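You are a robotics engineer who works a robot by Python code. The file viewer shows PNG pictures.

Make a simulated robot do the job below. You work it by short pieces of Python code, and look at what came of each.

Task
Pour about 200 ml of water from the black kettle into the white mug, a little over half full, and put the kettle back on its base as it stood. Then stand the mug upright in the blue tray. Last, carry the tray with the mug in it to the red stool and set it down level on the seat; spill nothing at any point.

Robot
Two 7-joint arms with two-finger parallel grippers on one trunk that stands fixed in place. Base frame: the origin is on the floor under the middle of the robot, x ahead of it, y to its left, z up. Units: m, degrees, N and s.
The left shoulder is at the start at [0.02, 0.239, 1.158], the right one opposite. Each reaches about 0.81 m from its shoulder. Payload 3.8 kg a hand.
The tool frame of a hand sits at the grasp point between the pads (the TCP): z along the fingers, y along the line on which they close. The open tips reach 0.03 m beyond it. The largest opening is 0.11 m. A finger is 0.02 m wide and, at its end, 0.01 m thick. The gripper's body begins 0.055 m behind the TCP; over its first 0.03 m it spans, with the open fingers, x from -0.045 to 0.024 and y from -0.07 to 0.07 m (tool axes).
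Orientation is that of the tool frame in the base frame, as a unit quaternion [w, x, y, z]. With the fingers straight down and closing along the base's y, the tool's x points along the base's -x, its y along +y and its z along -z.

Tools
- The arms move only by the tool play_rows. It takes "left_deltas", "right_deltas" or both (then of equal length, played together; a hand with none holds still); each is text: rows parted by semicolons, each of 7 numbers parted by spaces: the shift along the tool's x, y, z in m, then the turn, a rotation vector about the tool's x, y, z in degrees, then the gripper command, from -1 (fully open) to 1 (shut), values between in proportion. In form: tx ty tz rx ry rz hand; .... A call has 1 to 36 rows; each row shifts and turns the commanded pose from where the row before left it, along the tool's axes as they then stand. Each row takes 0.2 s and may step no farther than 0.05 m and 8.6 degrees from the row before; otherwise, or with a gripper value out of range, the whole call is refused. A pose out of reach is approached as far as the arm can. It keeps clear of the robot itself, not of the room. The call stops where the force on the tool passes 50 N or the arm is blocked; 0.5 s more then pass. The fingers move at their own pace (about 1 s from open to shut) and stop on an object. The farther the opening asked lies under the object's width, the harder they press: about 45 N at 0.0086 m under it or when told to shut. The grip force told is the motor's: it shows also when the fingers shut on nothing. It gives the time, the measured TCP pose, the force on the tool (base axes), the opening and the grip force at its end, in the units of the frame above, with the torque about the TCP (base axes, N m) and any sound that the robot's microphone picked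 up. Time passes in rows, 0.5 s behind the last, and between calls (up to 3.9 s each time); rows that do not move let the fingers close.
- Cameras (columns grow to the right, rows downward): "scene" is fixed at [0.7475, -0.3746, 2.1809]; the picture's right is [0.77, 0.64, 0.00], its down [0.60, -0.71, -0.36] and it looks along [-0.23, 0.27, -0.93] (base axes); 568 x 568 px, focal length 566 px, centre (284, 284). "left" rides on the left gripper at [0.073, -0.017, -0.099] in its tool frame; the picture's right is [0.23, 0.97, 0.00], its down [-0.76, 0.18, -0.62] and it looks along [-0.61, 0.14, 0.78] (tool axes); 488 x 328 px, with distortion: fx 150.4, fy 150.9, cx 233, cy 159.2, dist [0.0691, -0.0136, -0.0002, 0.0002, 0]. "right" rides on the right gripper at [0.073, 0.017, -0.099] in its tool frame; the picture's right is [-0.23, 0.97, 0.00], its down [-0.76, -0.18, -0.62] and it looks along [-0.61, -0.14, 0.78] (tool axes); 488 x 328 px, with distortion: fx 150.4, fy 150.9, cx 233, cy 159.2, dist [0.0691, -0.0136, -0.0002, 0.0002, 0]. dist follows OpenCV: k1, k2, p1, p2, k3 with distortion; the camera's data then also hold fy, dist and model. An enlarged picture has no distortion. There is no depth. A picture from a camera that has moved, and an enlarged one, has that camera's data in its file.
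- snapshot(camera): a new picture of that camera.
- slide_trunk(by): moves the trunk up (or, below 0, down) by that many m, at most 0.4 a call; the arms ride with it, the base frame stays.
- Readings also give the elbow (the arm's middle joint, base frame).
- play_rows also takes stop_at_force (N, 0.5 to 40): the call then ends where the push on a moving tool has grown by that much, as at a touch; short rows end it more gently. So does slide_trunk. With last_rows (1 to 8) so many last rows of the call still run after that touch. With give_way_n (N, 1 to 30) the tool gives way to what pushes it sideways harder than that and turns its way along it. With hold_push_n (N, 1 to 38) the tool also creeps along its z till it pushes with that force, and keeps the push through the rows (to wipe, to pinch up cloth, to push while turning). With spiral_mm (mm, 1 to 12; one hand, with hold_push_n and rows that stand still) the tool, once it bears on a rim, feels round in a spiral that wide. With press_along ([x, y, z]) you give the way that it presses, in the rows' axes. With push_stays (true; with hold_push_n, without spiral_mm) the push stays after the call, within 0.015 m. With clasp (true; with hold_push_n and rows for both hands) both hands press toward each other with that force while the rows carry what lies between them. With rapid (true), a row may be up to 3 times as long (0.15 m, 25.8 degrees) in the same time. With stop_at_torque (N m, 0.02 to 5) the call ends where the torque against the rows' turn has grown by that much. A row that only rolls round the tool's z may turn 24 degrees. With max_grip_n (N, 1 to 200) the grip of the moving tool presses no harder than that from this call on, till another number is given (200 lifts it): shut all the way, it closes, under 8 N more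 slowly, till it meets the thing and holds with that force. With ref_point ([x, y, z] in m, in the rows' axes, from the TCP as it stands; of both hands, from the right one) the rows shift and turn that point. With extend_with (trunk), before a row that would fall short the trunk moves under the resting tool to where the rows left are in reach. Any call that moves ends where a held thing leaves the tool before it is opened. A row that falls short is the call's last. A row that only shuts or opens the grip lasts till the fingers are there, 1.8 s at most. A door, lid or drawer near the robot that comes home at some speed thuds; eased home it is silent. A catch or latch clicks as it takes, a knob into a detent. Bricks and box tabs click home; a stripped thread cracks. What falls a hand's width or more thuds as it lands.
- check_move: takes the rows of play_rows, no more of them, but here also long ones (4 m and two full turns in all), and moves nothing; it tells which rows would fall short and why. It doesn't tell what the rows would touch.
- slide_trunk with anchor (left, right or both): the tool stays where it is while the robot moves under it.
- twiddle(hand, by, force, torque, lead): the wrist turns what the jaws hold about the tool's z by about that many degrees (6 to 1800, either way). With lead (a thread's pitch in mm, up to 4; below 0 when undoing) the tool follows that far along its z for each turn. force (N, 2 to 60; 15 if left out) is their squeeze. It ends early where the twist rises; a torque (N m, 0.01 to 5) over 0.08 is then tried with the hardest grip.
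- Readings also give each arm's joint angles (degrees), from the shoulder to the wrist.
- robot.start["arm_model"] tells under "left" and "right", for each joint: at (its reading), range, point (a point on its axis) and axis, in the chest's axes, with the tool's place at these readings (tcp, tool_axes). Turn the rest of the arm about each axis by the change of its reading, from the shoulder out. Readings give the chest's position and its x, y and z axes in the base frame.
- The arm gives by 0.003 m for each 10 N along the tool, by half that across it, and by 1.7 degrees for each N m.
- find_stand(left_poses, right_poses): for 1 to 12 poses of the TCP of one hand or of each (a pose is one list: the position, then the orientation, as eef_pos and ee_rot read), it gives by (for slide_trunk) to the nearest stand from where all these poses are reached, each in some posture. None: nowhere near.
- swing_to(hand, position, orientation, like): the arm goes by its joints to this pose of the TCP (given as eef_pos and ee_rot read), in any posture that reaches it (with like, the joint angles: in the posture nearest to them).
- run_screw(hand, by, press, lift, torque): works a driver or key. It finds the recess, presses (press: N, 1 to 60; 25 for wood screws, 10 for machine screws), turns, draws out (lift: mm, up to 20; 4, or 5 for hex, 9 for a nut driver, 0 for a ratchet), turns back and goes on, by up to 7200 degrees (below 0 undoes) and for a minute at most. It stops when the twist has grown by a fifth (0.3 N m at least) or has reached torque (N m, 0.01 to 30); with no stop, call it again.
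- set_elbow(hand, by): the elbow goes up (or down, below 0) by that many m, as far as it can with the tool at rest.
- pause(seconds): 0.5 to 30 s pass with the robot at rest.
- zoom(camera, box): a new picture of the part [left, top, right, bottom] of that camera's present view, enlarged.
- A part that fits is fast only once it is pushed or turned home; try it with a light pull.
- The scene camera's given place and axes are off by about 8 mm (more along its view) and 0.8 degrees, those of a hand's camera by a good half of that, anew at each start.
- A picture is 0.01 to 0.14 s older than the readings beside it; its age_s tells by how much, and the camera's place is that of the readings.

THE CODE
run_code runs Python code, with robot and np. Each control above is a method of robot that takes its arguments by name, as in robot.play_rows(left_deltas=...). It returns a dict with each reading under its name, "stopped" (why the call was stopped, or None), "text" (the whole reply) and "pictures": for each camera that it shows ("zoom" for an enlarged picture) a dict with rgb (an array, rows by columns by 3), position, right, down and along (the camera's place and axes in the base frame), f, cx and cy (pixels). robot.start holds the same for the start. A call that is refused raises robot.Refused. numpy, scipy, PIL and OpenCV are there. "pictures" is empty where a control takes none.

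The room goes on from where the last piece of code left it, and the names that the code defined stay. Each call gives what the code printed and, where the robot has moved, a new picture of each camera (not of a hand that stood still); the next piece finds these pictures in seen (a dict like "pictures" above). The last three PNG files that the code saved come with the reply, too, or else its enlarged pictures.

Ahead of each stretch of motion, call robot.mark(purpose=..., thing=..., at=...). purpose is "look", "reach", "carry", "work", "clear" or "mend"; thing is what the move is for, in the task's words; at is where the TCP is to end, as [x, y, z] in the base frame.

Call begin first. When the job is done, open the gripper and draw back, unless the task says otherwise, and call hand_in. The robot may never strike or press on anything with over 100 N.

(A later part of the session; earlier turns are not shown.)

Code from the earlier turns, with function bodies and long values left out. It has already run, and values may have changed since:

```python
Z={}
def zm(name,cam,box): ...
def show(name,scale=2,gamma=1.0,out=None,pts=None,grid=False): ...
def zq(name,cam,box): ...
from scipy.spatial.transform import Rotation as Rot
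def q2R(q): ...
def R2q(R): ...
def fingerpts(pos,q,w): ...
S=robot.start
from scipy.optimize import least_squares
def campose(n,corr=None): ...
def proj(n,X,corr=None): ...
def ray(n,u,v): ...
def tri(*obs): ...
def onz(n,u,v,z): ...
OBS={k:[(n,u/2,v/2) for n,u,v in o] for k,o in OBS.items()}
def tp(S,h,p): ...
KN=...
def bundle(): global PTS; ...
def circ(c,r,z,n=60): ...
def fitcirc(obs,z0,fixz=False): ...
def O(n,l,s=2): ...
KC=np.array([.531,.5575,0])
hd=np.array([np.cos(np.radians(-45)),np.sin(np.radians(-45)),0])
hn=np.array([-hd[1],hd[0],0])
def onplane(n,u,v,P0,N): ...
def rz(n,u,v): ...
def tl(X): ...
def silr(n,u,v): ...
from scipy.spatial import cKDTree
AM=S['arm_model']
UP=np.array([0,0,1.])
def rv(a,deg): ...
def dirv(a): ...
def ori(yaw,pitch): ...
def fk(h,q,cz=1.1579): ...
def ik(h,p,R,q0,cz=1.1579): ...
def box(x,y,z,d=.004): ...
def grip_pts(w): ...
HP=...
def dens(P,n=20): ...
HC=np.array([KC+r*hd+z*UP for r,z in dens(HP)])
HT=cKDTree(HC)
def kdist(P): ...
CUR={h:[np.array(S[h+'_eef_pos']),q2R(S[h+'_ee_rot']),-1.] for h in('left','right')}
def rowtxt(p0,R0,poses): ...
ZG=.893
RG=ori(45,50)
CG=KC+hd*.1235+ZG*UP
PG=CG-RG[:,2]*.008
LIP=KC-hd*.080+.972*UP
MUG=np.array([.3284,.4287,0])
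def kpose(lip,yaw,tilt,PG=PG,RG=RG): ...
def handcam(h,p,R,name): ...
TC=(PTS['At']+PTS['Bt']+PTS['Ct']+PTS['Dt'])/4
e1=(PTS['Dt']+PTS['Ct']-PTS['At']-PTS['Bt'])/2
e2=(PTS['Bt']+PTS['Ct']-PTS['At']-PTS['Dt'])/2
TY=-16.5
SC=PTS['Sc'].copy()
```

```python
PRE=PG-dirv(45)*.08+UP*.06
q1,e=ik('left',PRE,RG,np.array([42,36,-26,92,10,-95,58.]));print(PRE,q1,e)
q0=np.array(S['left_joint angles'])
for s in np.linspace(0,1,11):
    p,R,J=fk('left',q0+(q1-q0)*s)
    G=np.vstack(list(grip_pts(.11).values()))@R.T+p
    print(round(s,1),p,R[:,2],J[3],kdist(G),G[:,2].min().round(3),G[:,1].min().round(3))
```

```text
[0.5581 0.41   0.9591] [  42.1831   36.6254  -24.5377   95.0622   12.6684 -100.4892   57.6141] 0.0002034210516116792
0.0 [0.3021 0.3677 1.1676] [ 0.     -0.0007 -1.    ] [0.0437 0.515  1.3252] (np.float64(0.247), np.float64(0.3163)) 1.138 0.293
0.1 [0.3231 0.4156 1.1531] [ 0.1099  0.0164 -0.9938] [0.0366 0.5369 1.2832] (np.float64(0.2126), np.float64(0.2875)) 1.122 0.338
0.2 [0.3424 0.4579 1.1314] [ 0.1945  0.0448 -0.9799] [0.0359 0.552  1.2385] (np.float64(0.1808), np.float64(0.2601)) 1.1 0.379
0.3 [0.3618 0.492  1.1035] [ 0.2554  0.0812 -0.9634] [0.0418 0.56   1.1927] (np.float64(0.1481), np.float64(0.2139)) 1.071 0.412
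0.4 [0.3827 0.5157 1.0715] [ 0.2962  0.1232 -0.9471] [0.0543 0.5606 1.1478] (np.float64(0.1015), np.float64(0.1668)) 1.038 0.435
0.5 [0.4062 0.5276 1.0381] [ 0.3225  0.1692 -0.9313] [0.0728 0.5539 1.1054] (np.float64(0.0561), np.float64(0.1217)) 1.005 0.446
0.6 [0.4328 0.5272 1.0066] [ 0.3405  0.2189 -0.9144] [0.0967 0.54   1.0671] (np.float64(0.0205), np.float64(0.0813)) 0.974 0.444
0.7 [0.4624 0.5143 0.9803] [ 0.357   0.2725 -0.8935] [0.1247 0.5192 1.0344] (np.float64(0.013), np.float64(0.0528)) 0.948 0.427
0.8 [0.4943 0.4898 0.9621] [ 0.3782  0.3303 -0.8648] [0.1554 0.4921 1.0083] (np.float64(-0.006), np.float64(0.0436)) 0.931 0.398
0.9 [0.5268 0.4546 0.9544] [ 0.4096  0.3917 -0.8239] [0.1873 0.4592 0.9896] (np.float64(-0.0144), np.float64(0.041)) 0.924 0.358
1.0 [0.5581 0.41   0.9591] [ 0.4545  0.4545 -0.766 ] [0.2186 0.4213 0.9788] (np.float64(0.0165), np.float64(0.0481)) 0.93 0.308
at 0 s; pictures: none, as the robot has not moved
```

```python
def simswing(h,q0,q1,cz=1.1579):
    out=[]
    for s in np.linspace(0,1,11):
        p,R,J=fk(h,q0+(q1-q0)*s,cz)
        G=np.vstack(list(grip_pts(.11).values()))@R.T+p
        out.append((min(kdist(G)),G[:,2].min(),G[:,1].min(),J[5][1]))
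    return np.array(out).min(0)
for b,u,yaw,pit in ((.16,.10,45,50),(.18,.11,45,50),(.15,.12,45,50),(.2,.1,40,50),(.14,.13,45,48)):
    P=PG-dirv(45)*b+UP*u
    for seed in ([42,36,-26,92,10,-95,58.],[50,50,-40,100,30,-105,70.]):
        q1,e=ik('left',P,ori(yaw,pit),np.array(seed));print(b,u,P,q1.round(0),round(e,1),simswing('left',q0,q1),fk('left',q1)[2][3])
```

```text
0.16 0.1 [0.5016 0.3534 0.9991] [  46.   41.  -33.  112.   20. -115.   70.] 0.0 [0.0601 0.9482 0.2515 0.267 ] [0.2187 0.4389 0.9987]
0.16 0.1 [0.5016 0.3534 0.9991] [  51.   46.  -41.  112.   27. -112.   77.] 0.0 [0.0664 0.9483 0.2515 0.267 ] [0.2182 0.4583 1.026 ]
0.18 0.11 [0.4874 0.3393 1.0091] [  54.   47.  -45.  116.   30. -115.   81.] 0.0 [0.0843 0.9534 0.2373 0.2529] [0.2217 0.4621 1.0384]
0.18 0.11 [0.4874 0.3393 1.0091] [  54.   47.  -45.  116.   30. -115.   81.] 0.0 [0.0843 0.9534 0.2373 0.2529] [0.2217 0.4621 1.0384]
0.15 0.12 [0.5086 0.3605 1.0191] [  50.   43.  -35.  110.   24. -115.   70.] 0.0 [0.0548 0.9645 0.2585 0.2741] [0.2261 0.4456 1.0179]
0.15 0.12 [0.5086 0.3605 1.0191] [  54.   46.  -40.  110.   28. -113.   74.] 0.0 [0.0591 0.9645 0.2585 0.2741] [0.2247 0.4582 1.0361]
0.2 0.1 [0.4733 0.3251 0.9991] [  48.   46.  -41.  120.   28. -115.   77.] 0.0 [0.0929 0.9459 0.2254 0.2466] [0.2116 0.4591 1.0179]
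0.2 0.1 [0.4733 0.3251 0.9991] [  49.   47.  -41.  120.   29. -115.   78.] 0.0 [0.0933 0.946  0.2254 0.2466] [0.2117 0.4605 1.0203]
0.14 0.13 [0.5157 0.3675 1.0291] [  50.   41.  -32.  109.   19. -115.   66.] 0.0 [0.0444 0.9719 0.264  0.2776] [0.2292 0.4385 1.0124]
0.14 0.13 [0.5157 0.3675 1.0291] [  55.   46.  -41.  109.   27. -112.   73.] 0.0 [0.051  0.9715 0.264  0.2776] [0.2264 0.4593 1.0411]
at 0 s; pictures: none, as the robot has not moved
```

```python
P=PG-dirv(45)*.17+UP*.06;R=ori(45,45)
q1,e=ik('left',P,R,np.array([42,40,-30,105,18,-105,68.]));c=simswing('left',q0,q1);print(P,q1,e,c)
def fl(a): return [float(x) for x in a]
LAST={}
def note(r):
    LAST.update({k:v for k,v in r.items() if k!='pictures'});return r
def meas(h,r=None):
    r=r or LAST;return np.array(r[h+'_eef_pos']),q2R(r[h+'_ee_rot'])
if c[0]>.05 and e<1:
    robot.mark(purpose='reach',thing='black kettle',at=fl(PG))
    r=note(robot.swing_to(hand='left',position=fl(P),orientation=R2q(R),like=fl(q1)));print(r['text'])
    CUR['left'][:2]=P,R
```

```text
[0.4945 0.3463 0.9591] [  38.4017   40.6909  -34.5428  114.6669   11.0156 -110.4806   72.2289] 0.0004367125421662766 [0.0601 0.9123 0.2405 0.2513]
clock: 3.1
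left_eef_pos: [0.4938, 0.3469, 0.9597]
left_ee_rot: [0.354, -0.353, 0.854, 0.145]
left_wrist_force: [0.7, 1.1, 0.7]
left_ft_torque: [0.02, 0.03, 0.0]
left_width: 0.11
left_grip_force: 0.0
left_joint angles: [39.2, 41.6, -35.8, 114.8, 12.1, -110.2, 73.4]
left_elbow: [0.1971, 0.4422, 0.977]
right_eef_pos: [0.4193, 0.0477, 1.1133]
right_ee_rot: [-0.001, 0.0, 1.0, 0.001]
right_wrist_force: [0.3, -0.1, -0.7]
right_ft_torque: [0.02, 0.04, 0.0]
right_width: 0.11
right_grip_force: 0.0
right_joint angles: [97.1, 2.4, -72.3, 80.3, -85.8, 108.8, -100.3]
right_elbow: [0.3405, -0.2273, 1.2085]
trunk travel left (down, up): [-0.254, 0.316]
chest position: [-0.0006, 0.0011, 1.1582]
chest axes: [[1.0, 0.0, 0.0], [0.0, 1.0, 0.0], [0.0, 0.0, 1.0]]
at 3 s; pictures: scene, left
```

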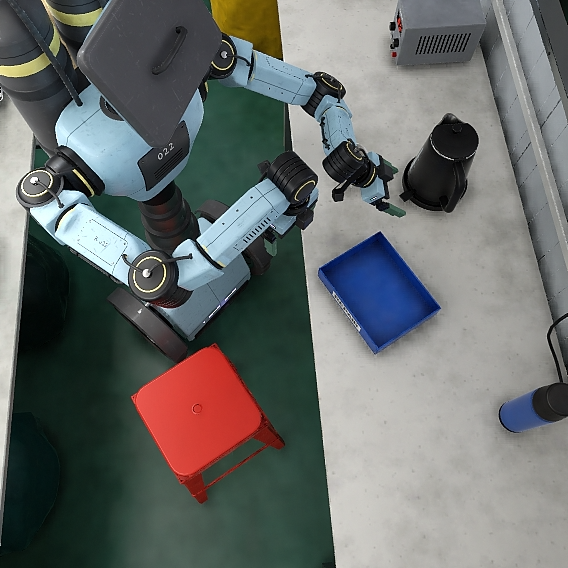

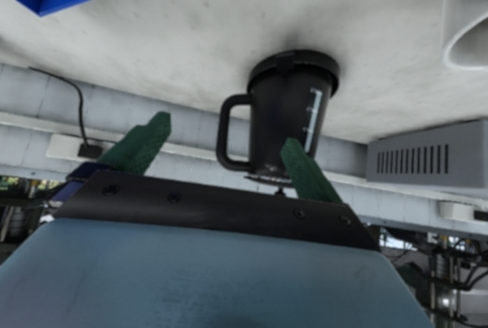

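```python
def kmodel():
    P=[HC[::4]]
    for z in (.8,.85,.9,.96): P.append(circ(KC,.0785-.112*(z-.8),z,40))
    P+= [circ(KC,.0885,.783),circ(KC,.0885,.76),LIP[None],PTS['knob'][None]]+[PTS[k][None] for k in('w1','w2','w3','w4')]
    return np.vstack(P)
zq('l_k3','left',[190,40,360,205]);show('l_k3',3,.5,pts=[proj('l_k3',kmodel())])
zq('l_b3','left',[360,110,470,190]);show('l_b3',2,.7,pts=[proj('l_b3',PTS[k]) for k in('v1','v2','v3','v4')])
zq('s_lf3','scene',[325,135,420,230]); show('s_lf3',2,0.7,pts=[proj('s_lf3',fingerpts(LAST['left_eef_pos'],LAST['left_ee_rot'],.11))])
S3=dict(LAST)
poses=[(PG-dirv(45)*.05+UP*.01,RG,0),(PG,RG,0),(PG+UP*.05,RG,0)]+[(*kpose(MUG+UP*z+[x,0,0],y,t),0) for x,z,y,t in((.08,1.0,165,15),(.03,.93,180,45),(.015,.88,180,65),(.015,.87,180,80),(.015,.87,180,90))]
print(robot.check_move(left_deltas=rowtxt(*CUR['left'][:2],poses))['text'])
```

```text
every row is in reach
at 3 s; pictures: scene, l_k3.png, l_b3.png, s_lf3.png
```

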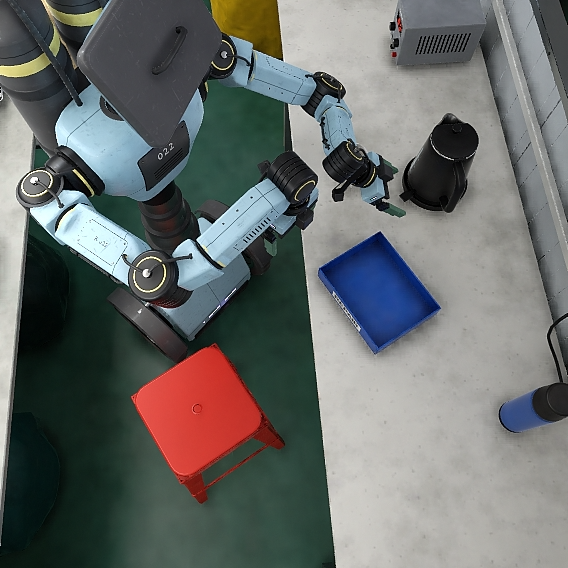

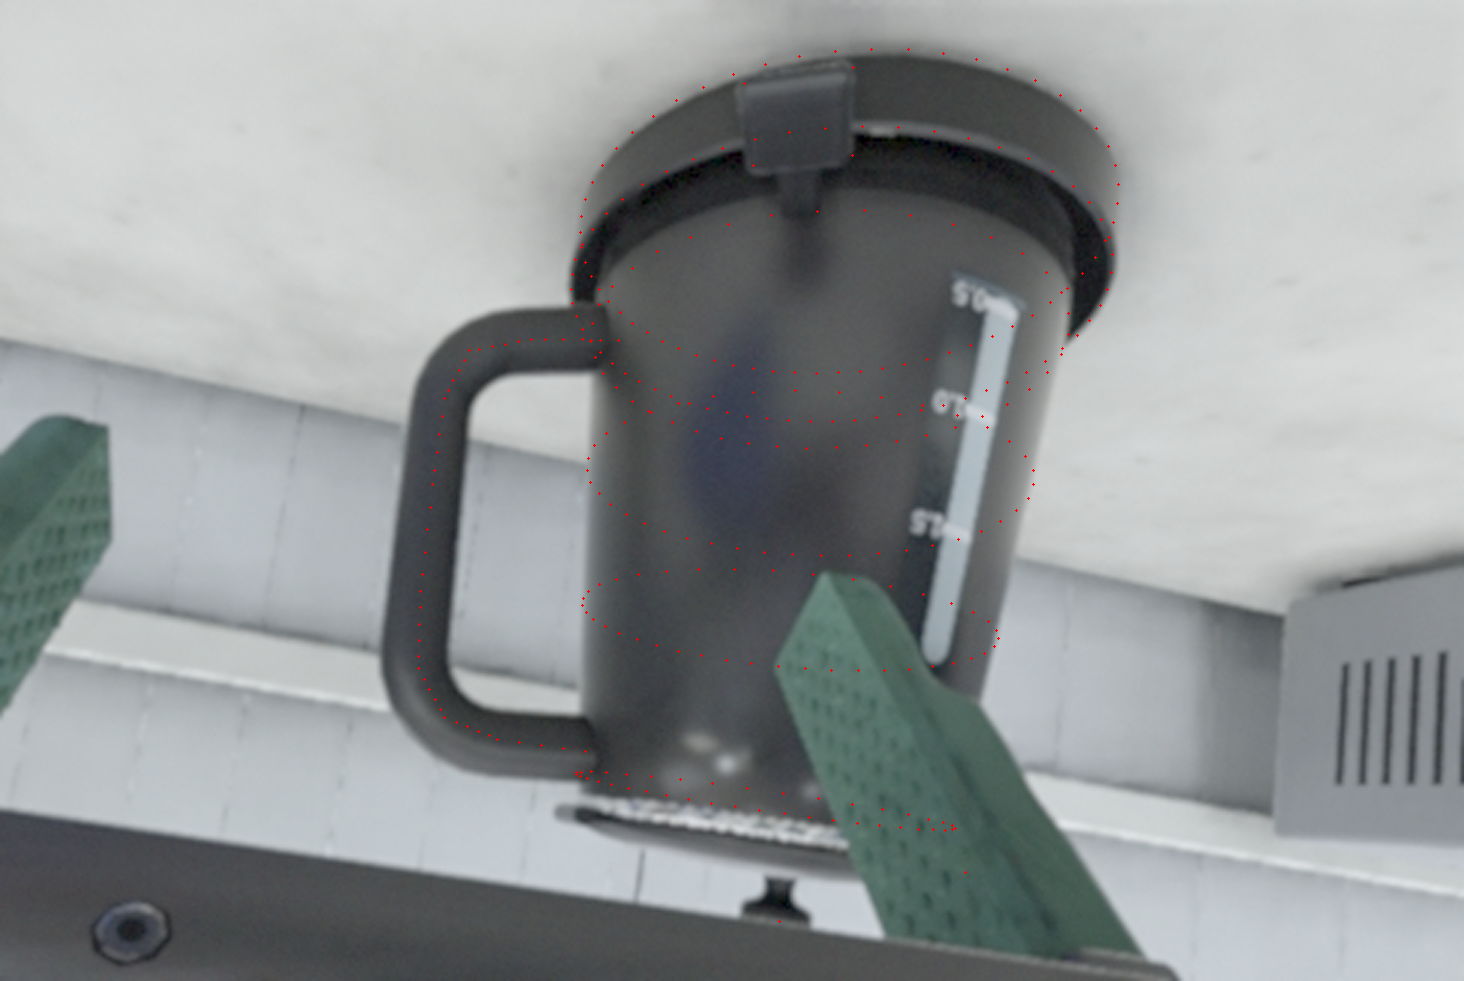

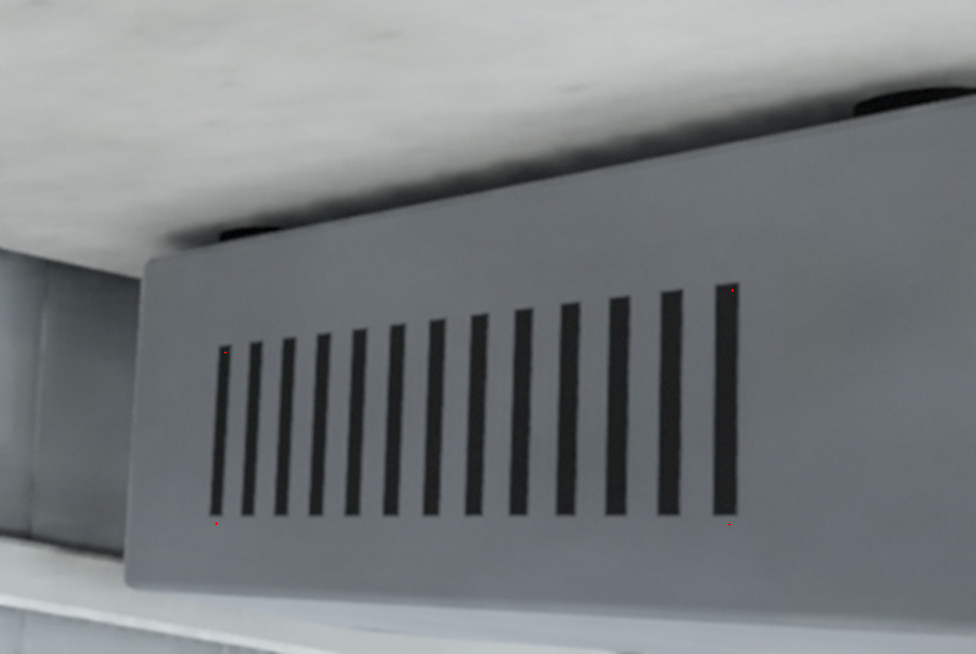

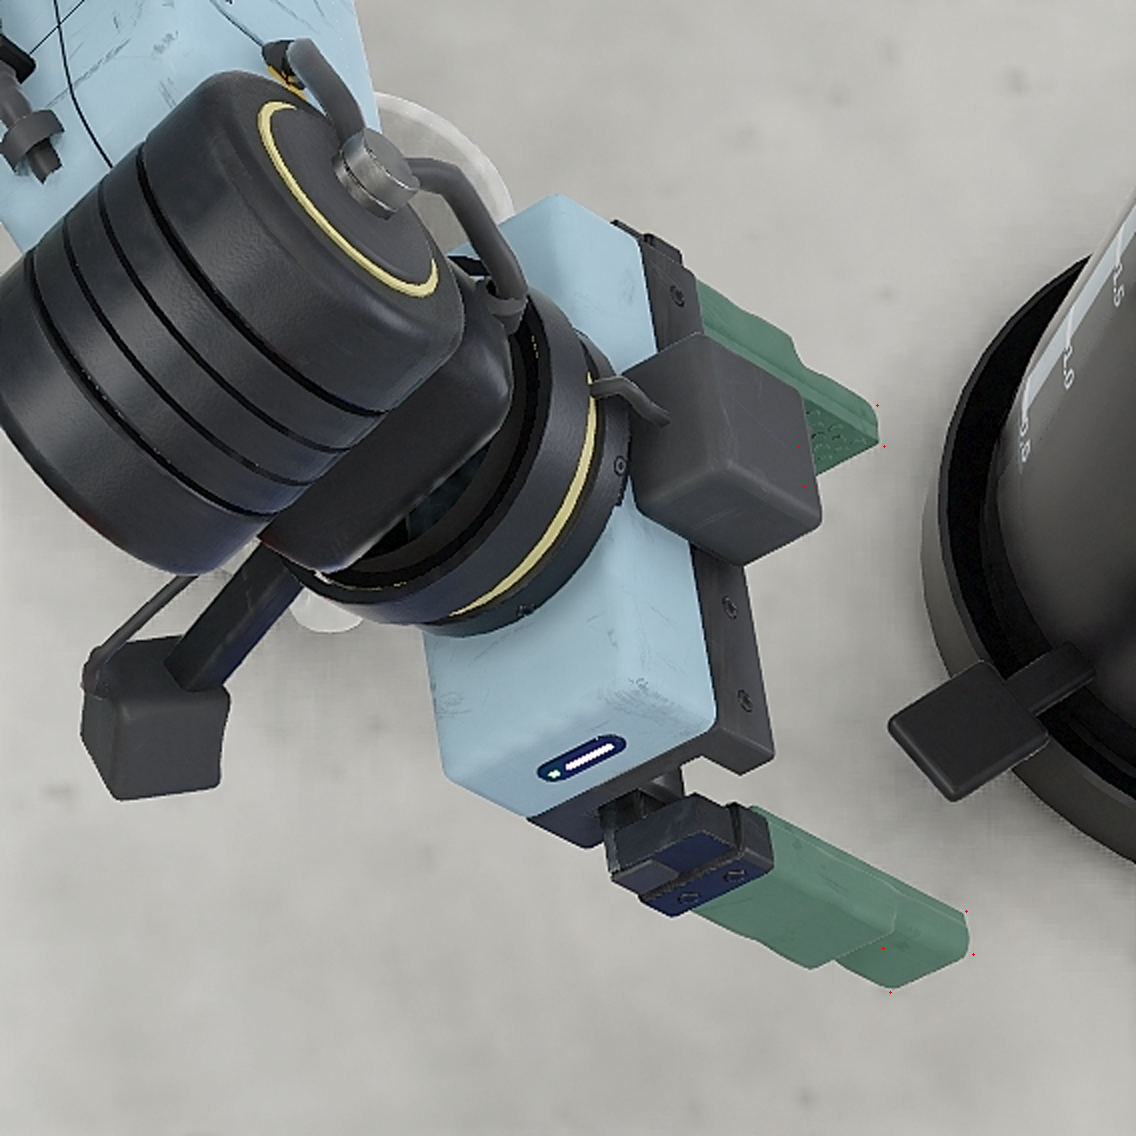

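```python
for k,(u,v) in {'v1':(725,515),'v2':(727,284),'v3':(216,515),'v4':(225,345)}.items(): OBS[k].append(('l_b3',u/2,v/2))
for k,(u,v) in {'w3':(850,160),'w4':(750,174)}.items(): OBS[k].append(('l_k3',u/3,v/3))
KN.append(('s_lf3',927/2,949/2,tp(S3,'left',[0,-.06,.03]),.001))
KN.append(('s_lf3',881/2,443/2,tp(S3,'left',[-.01,.055,.03]),.001))
bundle()
print('lid',fitcirc(O('s_kettle',[(531,210),(484,300),(497,400),(560,492),(650,543),(880,525),(945,455),(968,370),(930,255),(855,188)])+O('l_k2',[(420,580),(430,525),(480,474),(560,443),(640,441)]),.975))
print('base top',fitcirc(O('s_kettle',[(310,540),(230,630),(192,760),(215,860),(330,985),(450,1040),(570,1052),(800,945),(848,830)])+O('l_k2',[(310,260),(370,150),(500,102),(600,125)])+O('r_sw',[(448,570),(550,360),(700,225),(900,112)])+O('l_k3',[(900,121),(1050,166),(1114,255),(680,158),(590,222)],3),.785))
print('base in',fitcirc(O('l_k3',[(900,138),(1045,175),(1107,255),(680,170),(595,228)],3),.782,True))
print('mug rim out',fitcirc(O('s_mug',[(202,205),(290,134),(379,210),(290,282),(228,154),(352,262),(352,157),(226,257)],1)+O('l_mug',[(172,180),(260,87),(347,170),(255,269),(198,243),(322,237)],1),.852))
def rz3(n,u,v,s=3):
    X=onplane(n,u/s,v/s,KC,hn);return np.array([(X-KC)@hd,X[2]])
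for a,b in [((414,400),(470,410)),((402,500),(462,507)),((391,590),(453,597)),((383,665),(447,665)),((410,735),(460,697)),((490,775),(495,712)),((570,779),(570,717)),((560,308),(560,371))]:
    A,B=rz3('l_k3',*a),rz3('l_k3',*b);print((A+B)/2,np.linalg.norm(A-B))
```

```text
mug s_mug [-2.1451  0.3886]
s_lf [ 0.4239 -1.4791]
s_rf [ 0.2194 -0.2567]
r_tray [-0.4667 -0.7963]
r_tray [-0.5299 -0.3068]
l_tray [ 0.3081 -0.027 ]
l_tray [0.4545 1.019 ]
l_k2 [-0.0824 -0.1112]
l_k2 [-0.6488  0.7322]
s_lf3 [-0.0375  0.4279]
s_lf3 [0.3042 0.3788]
s [ 2.5451  2.3375 18.1813] [-0.0634  0.2599 -0.4093]
l [4.1156 1.4678 0.0736] [-0.6319 -0.1445  0.1799]
r [-1.8917  0.4093 -4.8908] [-0.0614 -0.2888  0.316 ]
At [0.4602 0.1238 0.8095] [1.  1.1 1.6]
Ab [0.4595 0.124  0.7611] [1.2 1.  2. ]
Bt [0.516  0.3134 0.8094] [0.9 1.  1.6]
Bb [0.5152 0.3138 0.7613] [1.4 1.3 2.1]
Ct [0.761  0.2408 0.8094] [1.5 1.3 1.7]
Dt [0.7043 0.0502 0.8095] [1.6 1.3 1.7]
Sc [ 0.4112 -0.3349  0.5414] [2.2 2.7 3.5]
S1 [ 0.3118 -0.1578  0.5084] [2.  2.2 3.3]
S2 [ 0.589  -0.2377  0.5084] [2.4 2.3 3.3]
S3 [ 0.2338 -0.4345  0.5084] [2.7 3.3 3.4]
w1 [0.4871 0.4407 0.7987] [0.8 1.2 1.8]
w2 [0.5105 0.4346 0.7987] [0.9 1.2 1.9]
w3 [0.4941 0.4671 0.7994] [0.7 1.3 1.6]
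w4 [0.5182 0.461  0.7997] [0.7 1.2 1.6]
knob [0.5214 0.5668 0.9985] [0.9 1.3 1.4]
mug [0.3277 0.4285 0.8524] [0.9 0.9 1.7]
v1 [0.2411 0.8572 0.8868] [1.6 2.2 1.8]
v2 [0.2413 0.8571 0.8155] [1.7 2.4 2.2]
v3 [0.3428 0.9593 0.8867] [1.4 2.7 1.9]
v4 [0.343  0.9591 0.8155] [1.4 2.8 2.2]
17.91987463751113
lid (array([0.5315, 0.5581, 0.0589, 0.9743]), np.float64(0.0016225195468192177))
base top (array([0.5315, 0.5573, 0.0886, 0.7823]), np.float64(0.00209677778137915))
base in (array([0.5339, 0.5626, 0.0901, 0.782 ]), np.float64(0.0006444264839435415))
mug rim out (array([0.3288, 0.4285, 0.0397, 0.8545]), np.float64(0.001000323239397534))
[0.126 0.848] 0.018824953711756996
[0.1237 0.8817] 0.019819103279087404
[0.1219 0.9119] 0.020253847196065003
[0.1202 0.9354] 0.02063819202218671
[0.1111 0.9505] 0.020349949619170714
[0.0913 0.9561] 0.02051155124338394
[0.0656 0.9532] 0.020362340564396765
[0.0904 0.816 ] 0.022387611340713723
at 3 s; pictures: none, as the robot has not moved
```

```python
from scipy.interpolate import PchipInterpolator
KC=np.array([.5313,.5575,0]);MUG=np.array([.3286,.4286,0]);LIP=KC-hd*.080+.972*UP
HP=np.array([(.07,.813),(.10,.818),(.12,.828),(.1258,.848),(.1235,.882),(.1217,.912),(.120,.935),(.111,.9505),(.091,.956),(.055,.953)])
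HC=np.array([KC+r*hd+z*UP for r,z in dens(HP)]);HT=cKDTree(HC)
ZG=.897;RG=rv(dirv(225),3.8)@ori(45,52);CG=KC+hd*.1226+ZG*UP;PG=CG-RG[:,2]*.008
def path(h,wps,n=None,v=.15,w=25,ease=(True,True)):
    W=[tuple(CUR[h])]+list(wps);R0=W[0][1]
    d=[max(np.linalg.norm(b[0]-a[0])/v,np.degrees(Rot.from_matrix(a[1].T@b[1]).magnitude())/w,1e-3) for a,b in zip(W,W[1:])]
    t=np.r_[0,np.cumsum(d)];n=n or int(np.ceil(t[-1]/.2))+2
    Y=np.array([np.r_[p,Rot.from_matrix(R@R0.T).as_rotvec(),g] for p,R,g in W]);f=PchipInterpolator(t/t[-1],Y)
    u=(np.arange(n)+.5)/n;sp=np.ones(n)
    if ease[0]: sp*=np.sin(np.minimum(u/.3,1)*np.pi/2)**1.5
    if ease[1]: sp*=np.sin(np.minimum((1-u)/.3,1)*np.pi/2)**1.5
    s=np.cumsum(sp)/sp.sum()
    return [(y[:3],Rot.from_rotvec(y[3:6]).as_matrix()@R0,float(np.clip(y[6],-1,1))) for y in f(np.minimum(s,1))]
def rep(h,r):
    p,R=meas(h,r)
    print(h,'t',r['clock'],'p',p,'dp',((p-CUR[h][0])*1000).round(1),'dR',np.degrees(Rot.from_matrix(R@CUR[h][1].T).as_rotvec()).round(2),'F',r[h+'_wrist_force'],'T',r[h+'_ft_torque'],'w',r[h+'_width'],r[h+'_grip_force'],'stop',r['stopped'])
def play(left=None,right=None,quiet=False,**kw):
    a={}
    for h,P in(('left',left),('right',right)):
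        if P: a[h+'_deltas']=rowtxt(*CUR[h][:2],P)
    r=note(robot.play_rows(**a,**kw))
    for h,P in(('left',left),('right',right)):
        if P:
            CUR[h]=list(P[-1])
            if not quiet: rep(h,r)
    if r['stopped'] or 'sound' in r['text'] or 'short' in r['text']: print(r['text'])
    return r
g5=1-2*.05/.11
P=path('left',[(PG-dirv(45)*.06+UP*.025,RG,g5),(PG,RG,g5)],n=12)
for (p,R,g),w in zip(P,[.11,.11,.11,.1,.09,.08,.07,.06,.05,.05,.05,.05]): print(round(g,2),{k:fl(kdist(v@R.T+p)) for k,v in grip_pts(w).items()})
P=[(p,R,min(g5,-1+.28*(i+1))) for i,(p,R,g) in enumerate(P)]
r=play(P);print(r['left_joint angles'],r['left_elbow'])
zq('l_k4','left',[150,30,488,300]);show('l_k4',3,.5,pts=[proj('l_k4',kmodel())])
zq('s_k4','scene',[385,105,495,215]);show('s_k4',2,.5)
```

```text
-0.97 {'body': [0.1505, 0.1927], 'box': [0.1586, 0.1867], 'fing': [0.0922, 0.1343], 'carr': [0.1412, 0.1875]}
-0.82 {'body': [0.1402, 0.1821], 'box': [0.1487, 0.1759], 'fing': [0.0832, 0.1253], 'carr': [0.131, 0.1771]}
-0.58 {'body': [0.1222, 0.1636], 'box': [0.1319, 0.1572], 'fing': [0.0675, 0.1097], 'carr': [0.1133, 0.1588]}
-0.32 {'body': [0.1013, 0.1417], 'box': [0.1126, 0.1351], 'fing': [0.0519, 0.0921], 'carr': [0.0942, 0.1372]}
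-0.12 {'body': [0.0812, 0.1201], 'box': [0.0945, 0.1135], 'fing': [0.0381, 0.076], 'carr': [0.0766, 0.116]}
0.03 {'body': [0.0622, 0.0989], 'box': [0.0781, 0.0925], 'fing': [0.0268, 0.0615], 'carr': [0.0608, 0.0951]}
0.09 {'body': [0.0449, 0.0782], 'box': [0.0639, 0.0723], 'fing': [0.0187, 0.0432], 'carr': [0.0468, 0.0747]}
0.09 {'body': [0.0299, 0.0579], 'box': [0.0522, 0.0528], 'fing': [0.0149, 0.0263], 'carr': [0.0351, 0.0549]}
0.09 {'body': [0.0173, 0.0376], 'box': [0.0434, 0.0337], 'fing': [0.0157, 0.0138], 'carr': [0.0266, 0.0358]}
0.09 {'body': [0.0083, 0.0207], 'box': [0.0391, 0.0186], 'fing': [0.0143, 0.0136], 'carr': [0.0187, 0.021]}
0.09 {'body': [0.0044, 0.0112], 'box': [0.0381, 0.0102], 'fing': [0.0139, 0.0139], 'carr': [0.0153, 0.014]}
0.09 {'body': [0.0037, 0.0092], 'box': [0.038, 0.0083], 'fing': [0.0139, 0.0139], 'carr': [0.0147, 0.0128]}
left t 6.0 p [0.6136 0.4661 0.9039] dp [-0.6 -1.5  0.6] dR [ 0.04  0.09 -0.04] F [0.4, -0.5, -0.3] T [-0.01, 0.01, 0.01] w 0.0499 0.1 stop None
[47.7, 38.1, -30.5, 71.9, 19.6, -79.3, 56.5] [0.2344, 0.4258, 0.9992]
at 6 s; pictures: scene, left, l_k4.png, s_k4.png
```

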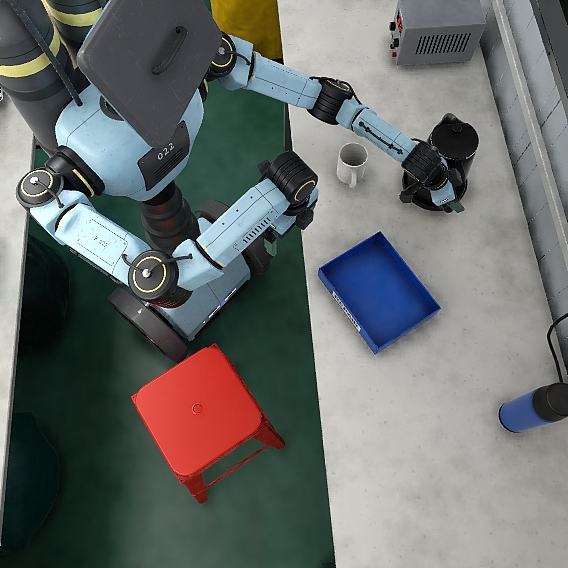

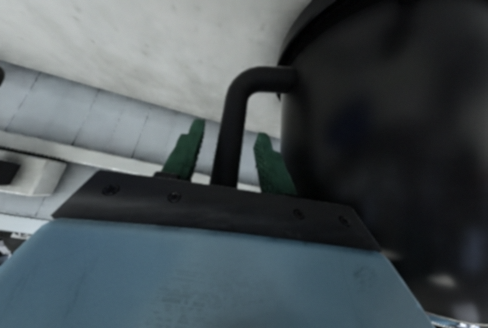

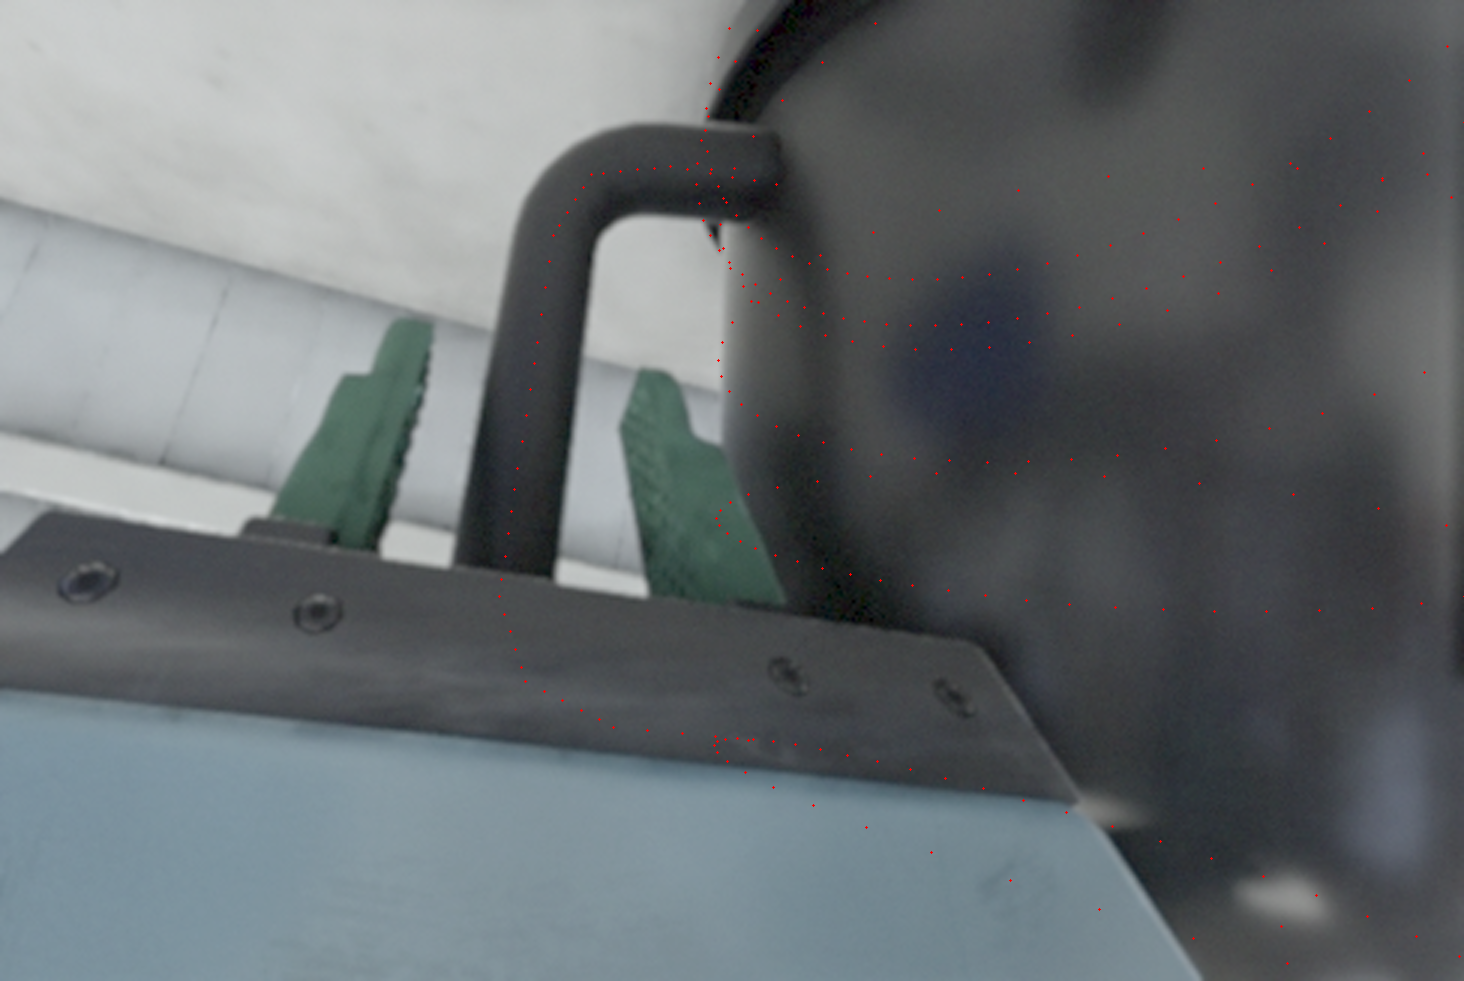

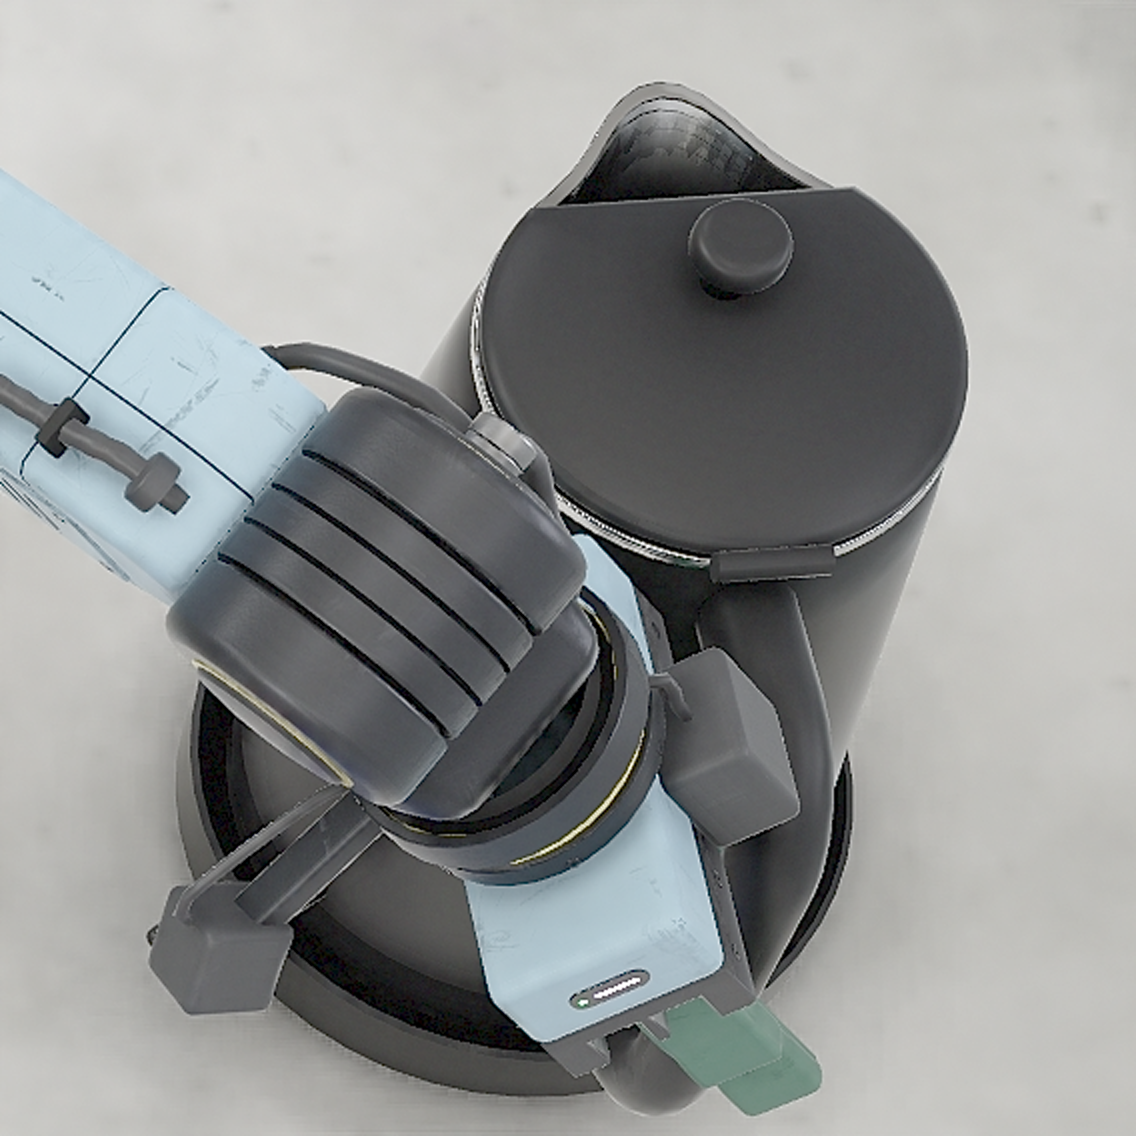

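```python
r=play([(PG,RG,1.0)]*4);print(r['text'][:400])
G0=dict(LAST)
Z['l_g0']=r['pictures']['left'] if 'left' in r['pictures'] else robot.snapshot(camera='left')['pictures']['left']
zq('l_k5','left',[150,30,488,300]);show('l_k5',3,.5,pts=[proj('l_k5',kmodel())])
zq('l_h5','left',[190,40,330,200])
zq('s_k5','scene',[385,105,495,215]);show('s_k5',2,.5)
```

```text
left t 7.3 p [0.6139 0.466  0.9039] dp [-0.3 -1.6  0.6] dR [ 0.08 -0.01 -0.05] F [0.5, 0.0, 0.2] T [-0.03, -0.04, -0.03] w 0.0228 44.9 stop None
clock: 7.3
left_eef_pos: [0.6139, 0.466, 0.9039]
left_ee_rot: [0.313, -0.371, 0.869, 0.096]
left_wrist_force: [0.5, 0.0, 0.2]
left_mean force: [0.45, -0.29, -0.24]
left_ft_torque: [-0.03, -0.04, -0.03]
left_width: 0.0228
left_grip_force: 44.9
left_joint angles: [47.7, 38.1, -30.5, 71.9, 19.6, -79.3, 56.5]
left_elbow: [0.2344, 0.4258, 0.9992]
right_eef_pos: [0.4194, 0.0476, 1.1132]
right_ee_rot: [-
at 7 s; pictures: scene, left, l_k5.png, s_k5.png
```

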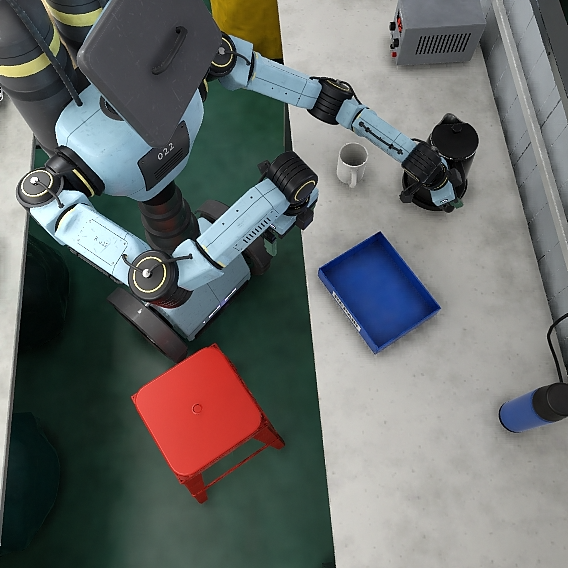

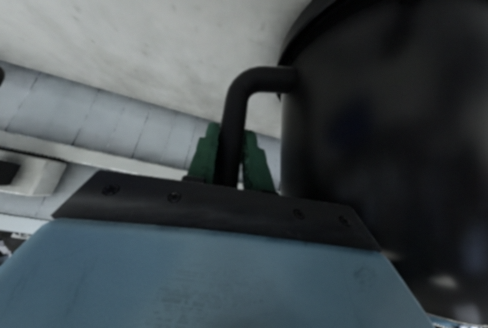

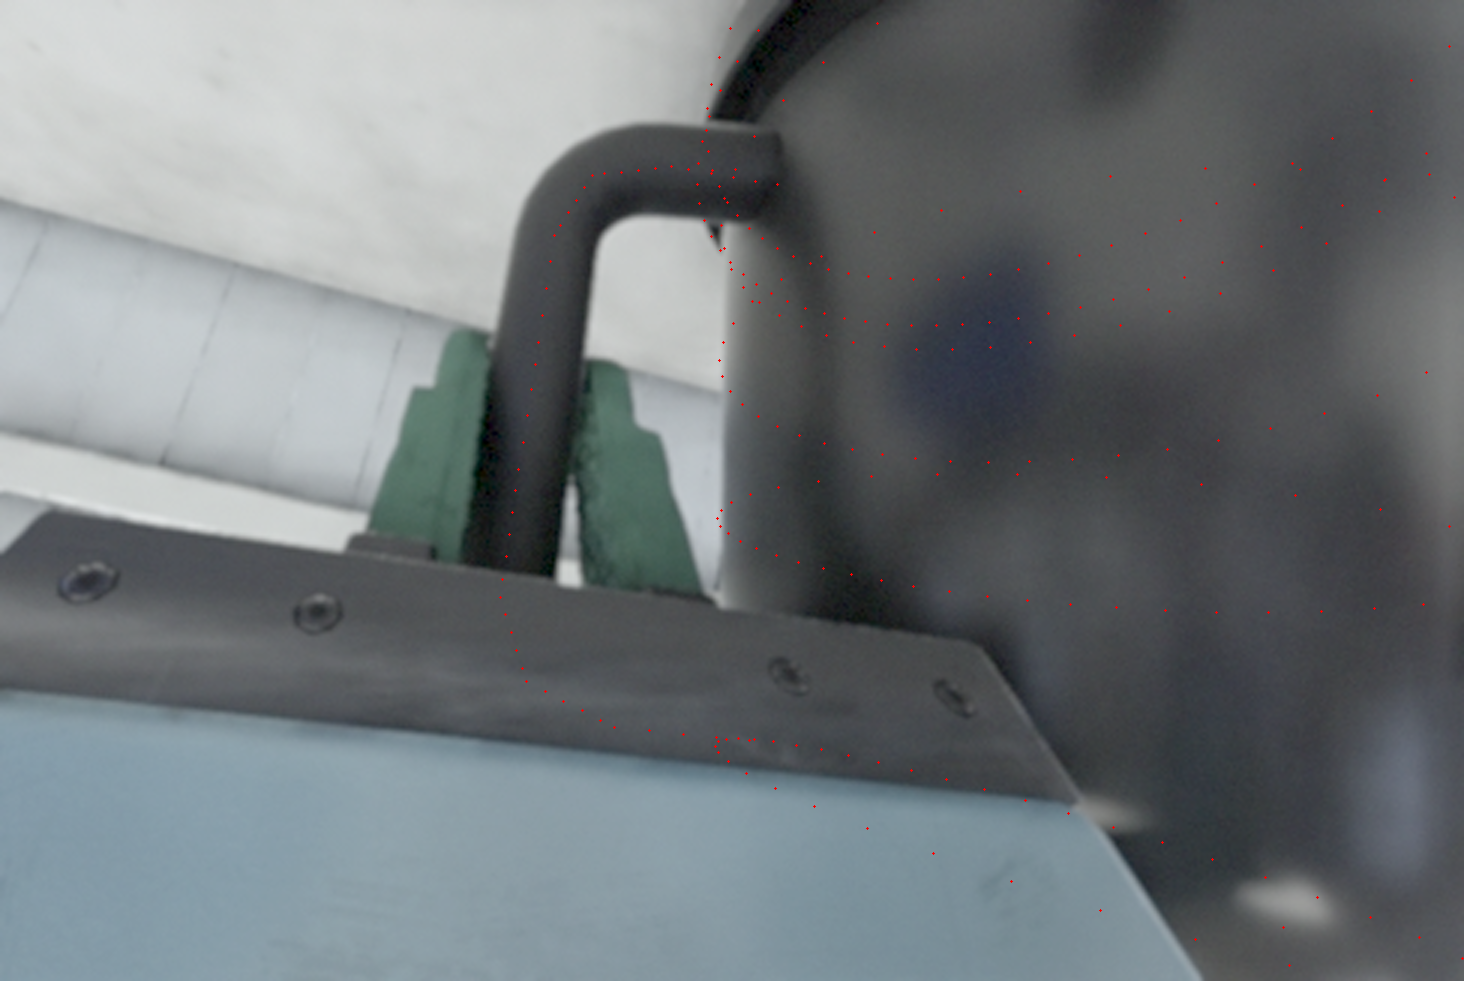

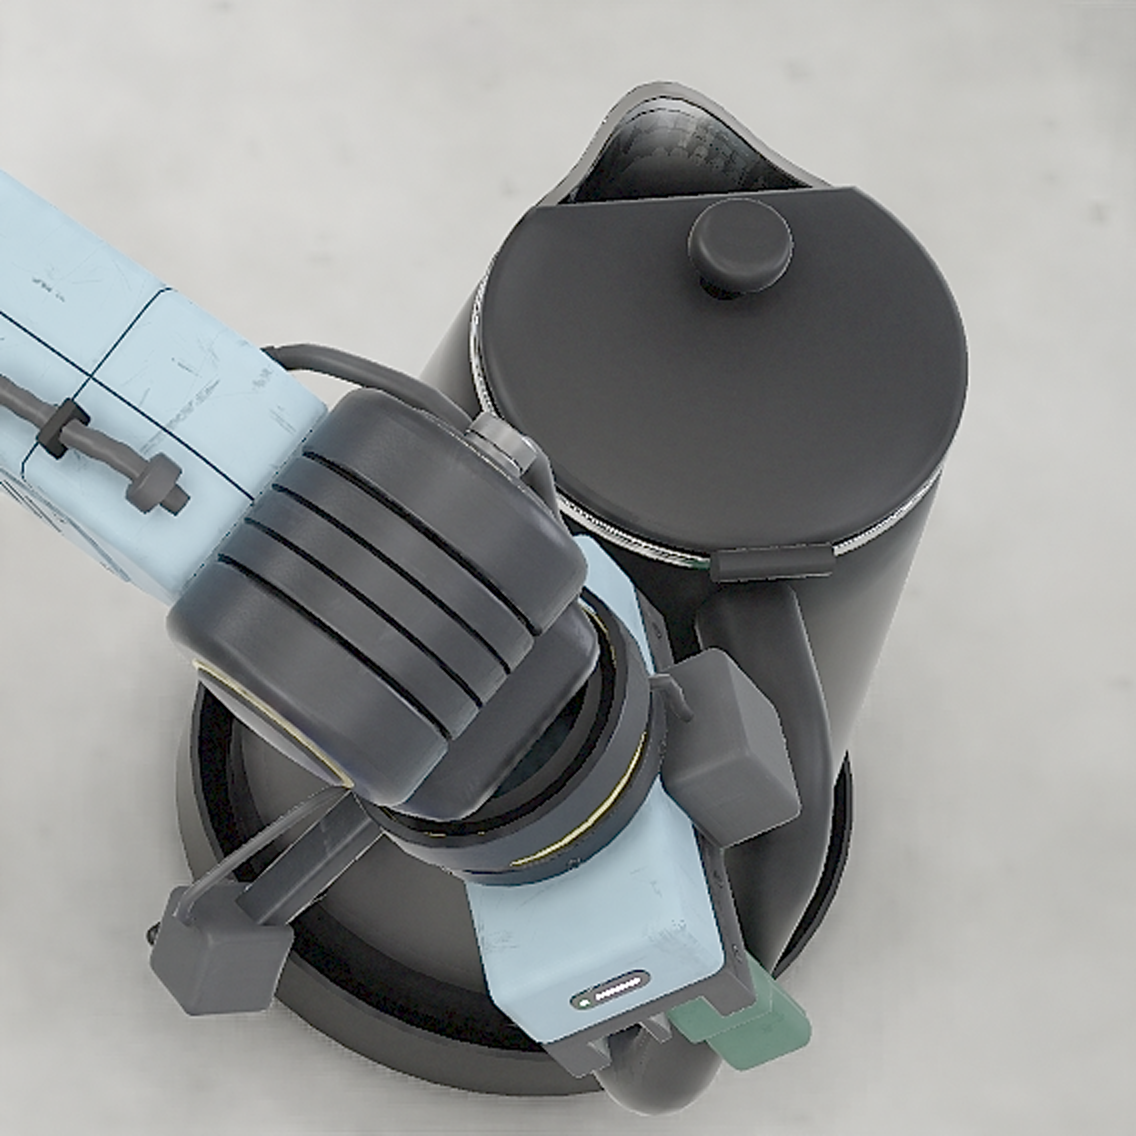

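```python
robot.mark(purpose='carry',thing='black kettle',at=[0.50,0.42,1.02])
TA=dirv(225)
P=path('left',[(PG+UP*.006,rv(TA,-2.6)@RG,1),(PG+UP*.016,rv(TA,-3)@RG,1)],n=6)
r=play(P+[P[-1]]*3);print(r['left_mean force'],r['left_joint angles'])
zq('l_k6','left',[150,30,488,300]);show('l_k6',3,.5,pts=[proj('l_k5',kmodel())])
zq('l_h6','left',[190,40,330,200])
zq('s_k6','scene',[385,105,495,215]);show('s_k6',2,.5)
```

```text
left t 10.4 p [0.6136 0.4666 0.9194] dp [-0.6 -1.   0.1] dR [-0.01 -0.11  0.01] F [-0.1, 0.2, -13.9] T [-1.11, -0.99, 0.01] w 0.0231 45.3 stop None
[-0.05, 0.17, -13.57] [49.9, 37.9, -31.3, 72.2, 18.9, -83.3, 54.9]
at 10 s; pictures: scene, left, l_k6.png, s_k6.png
```

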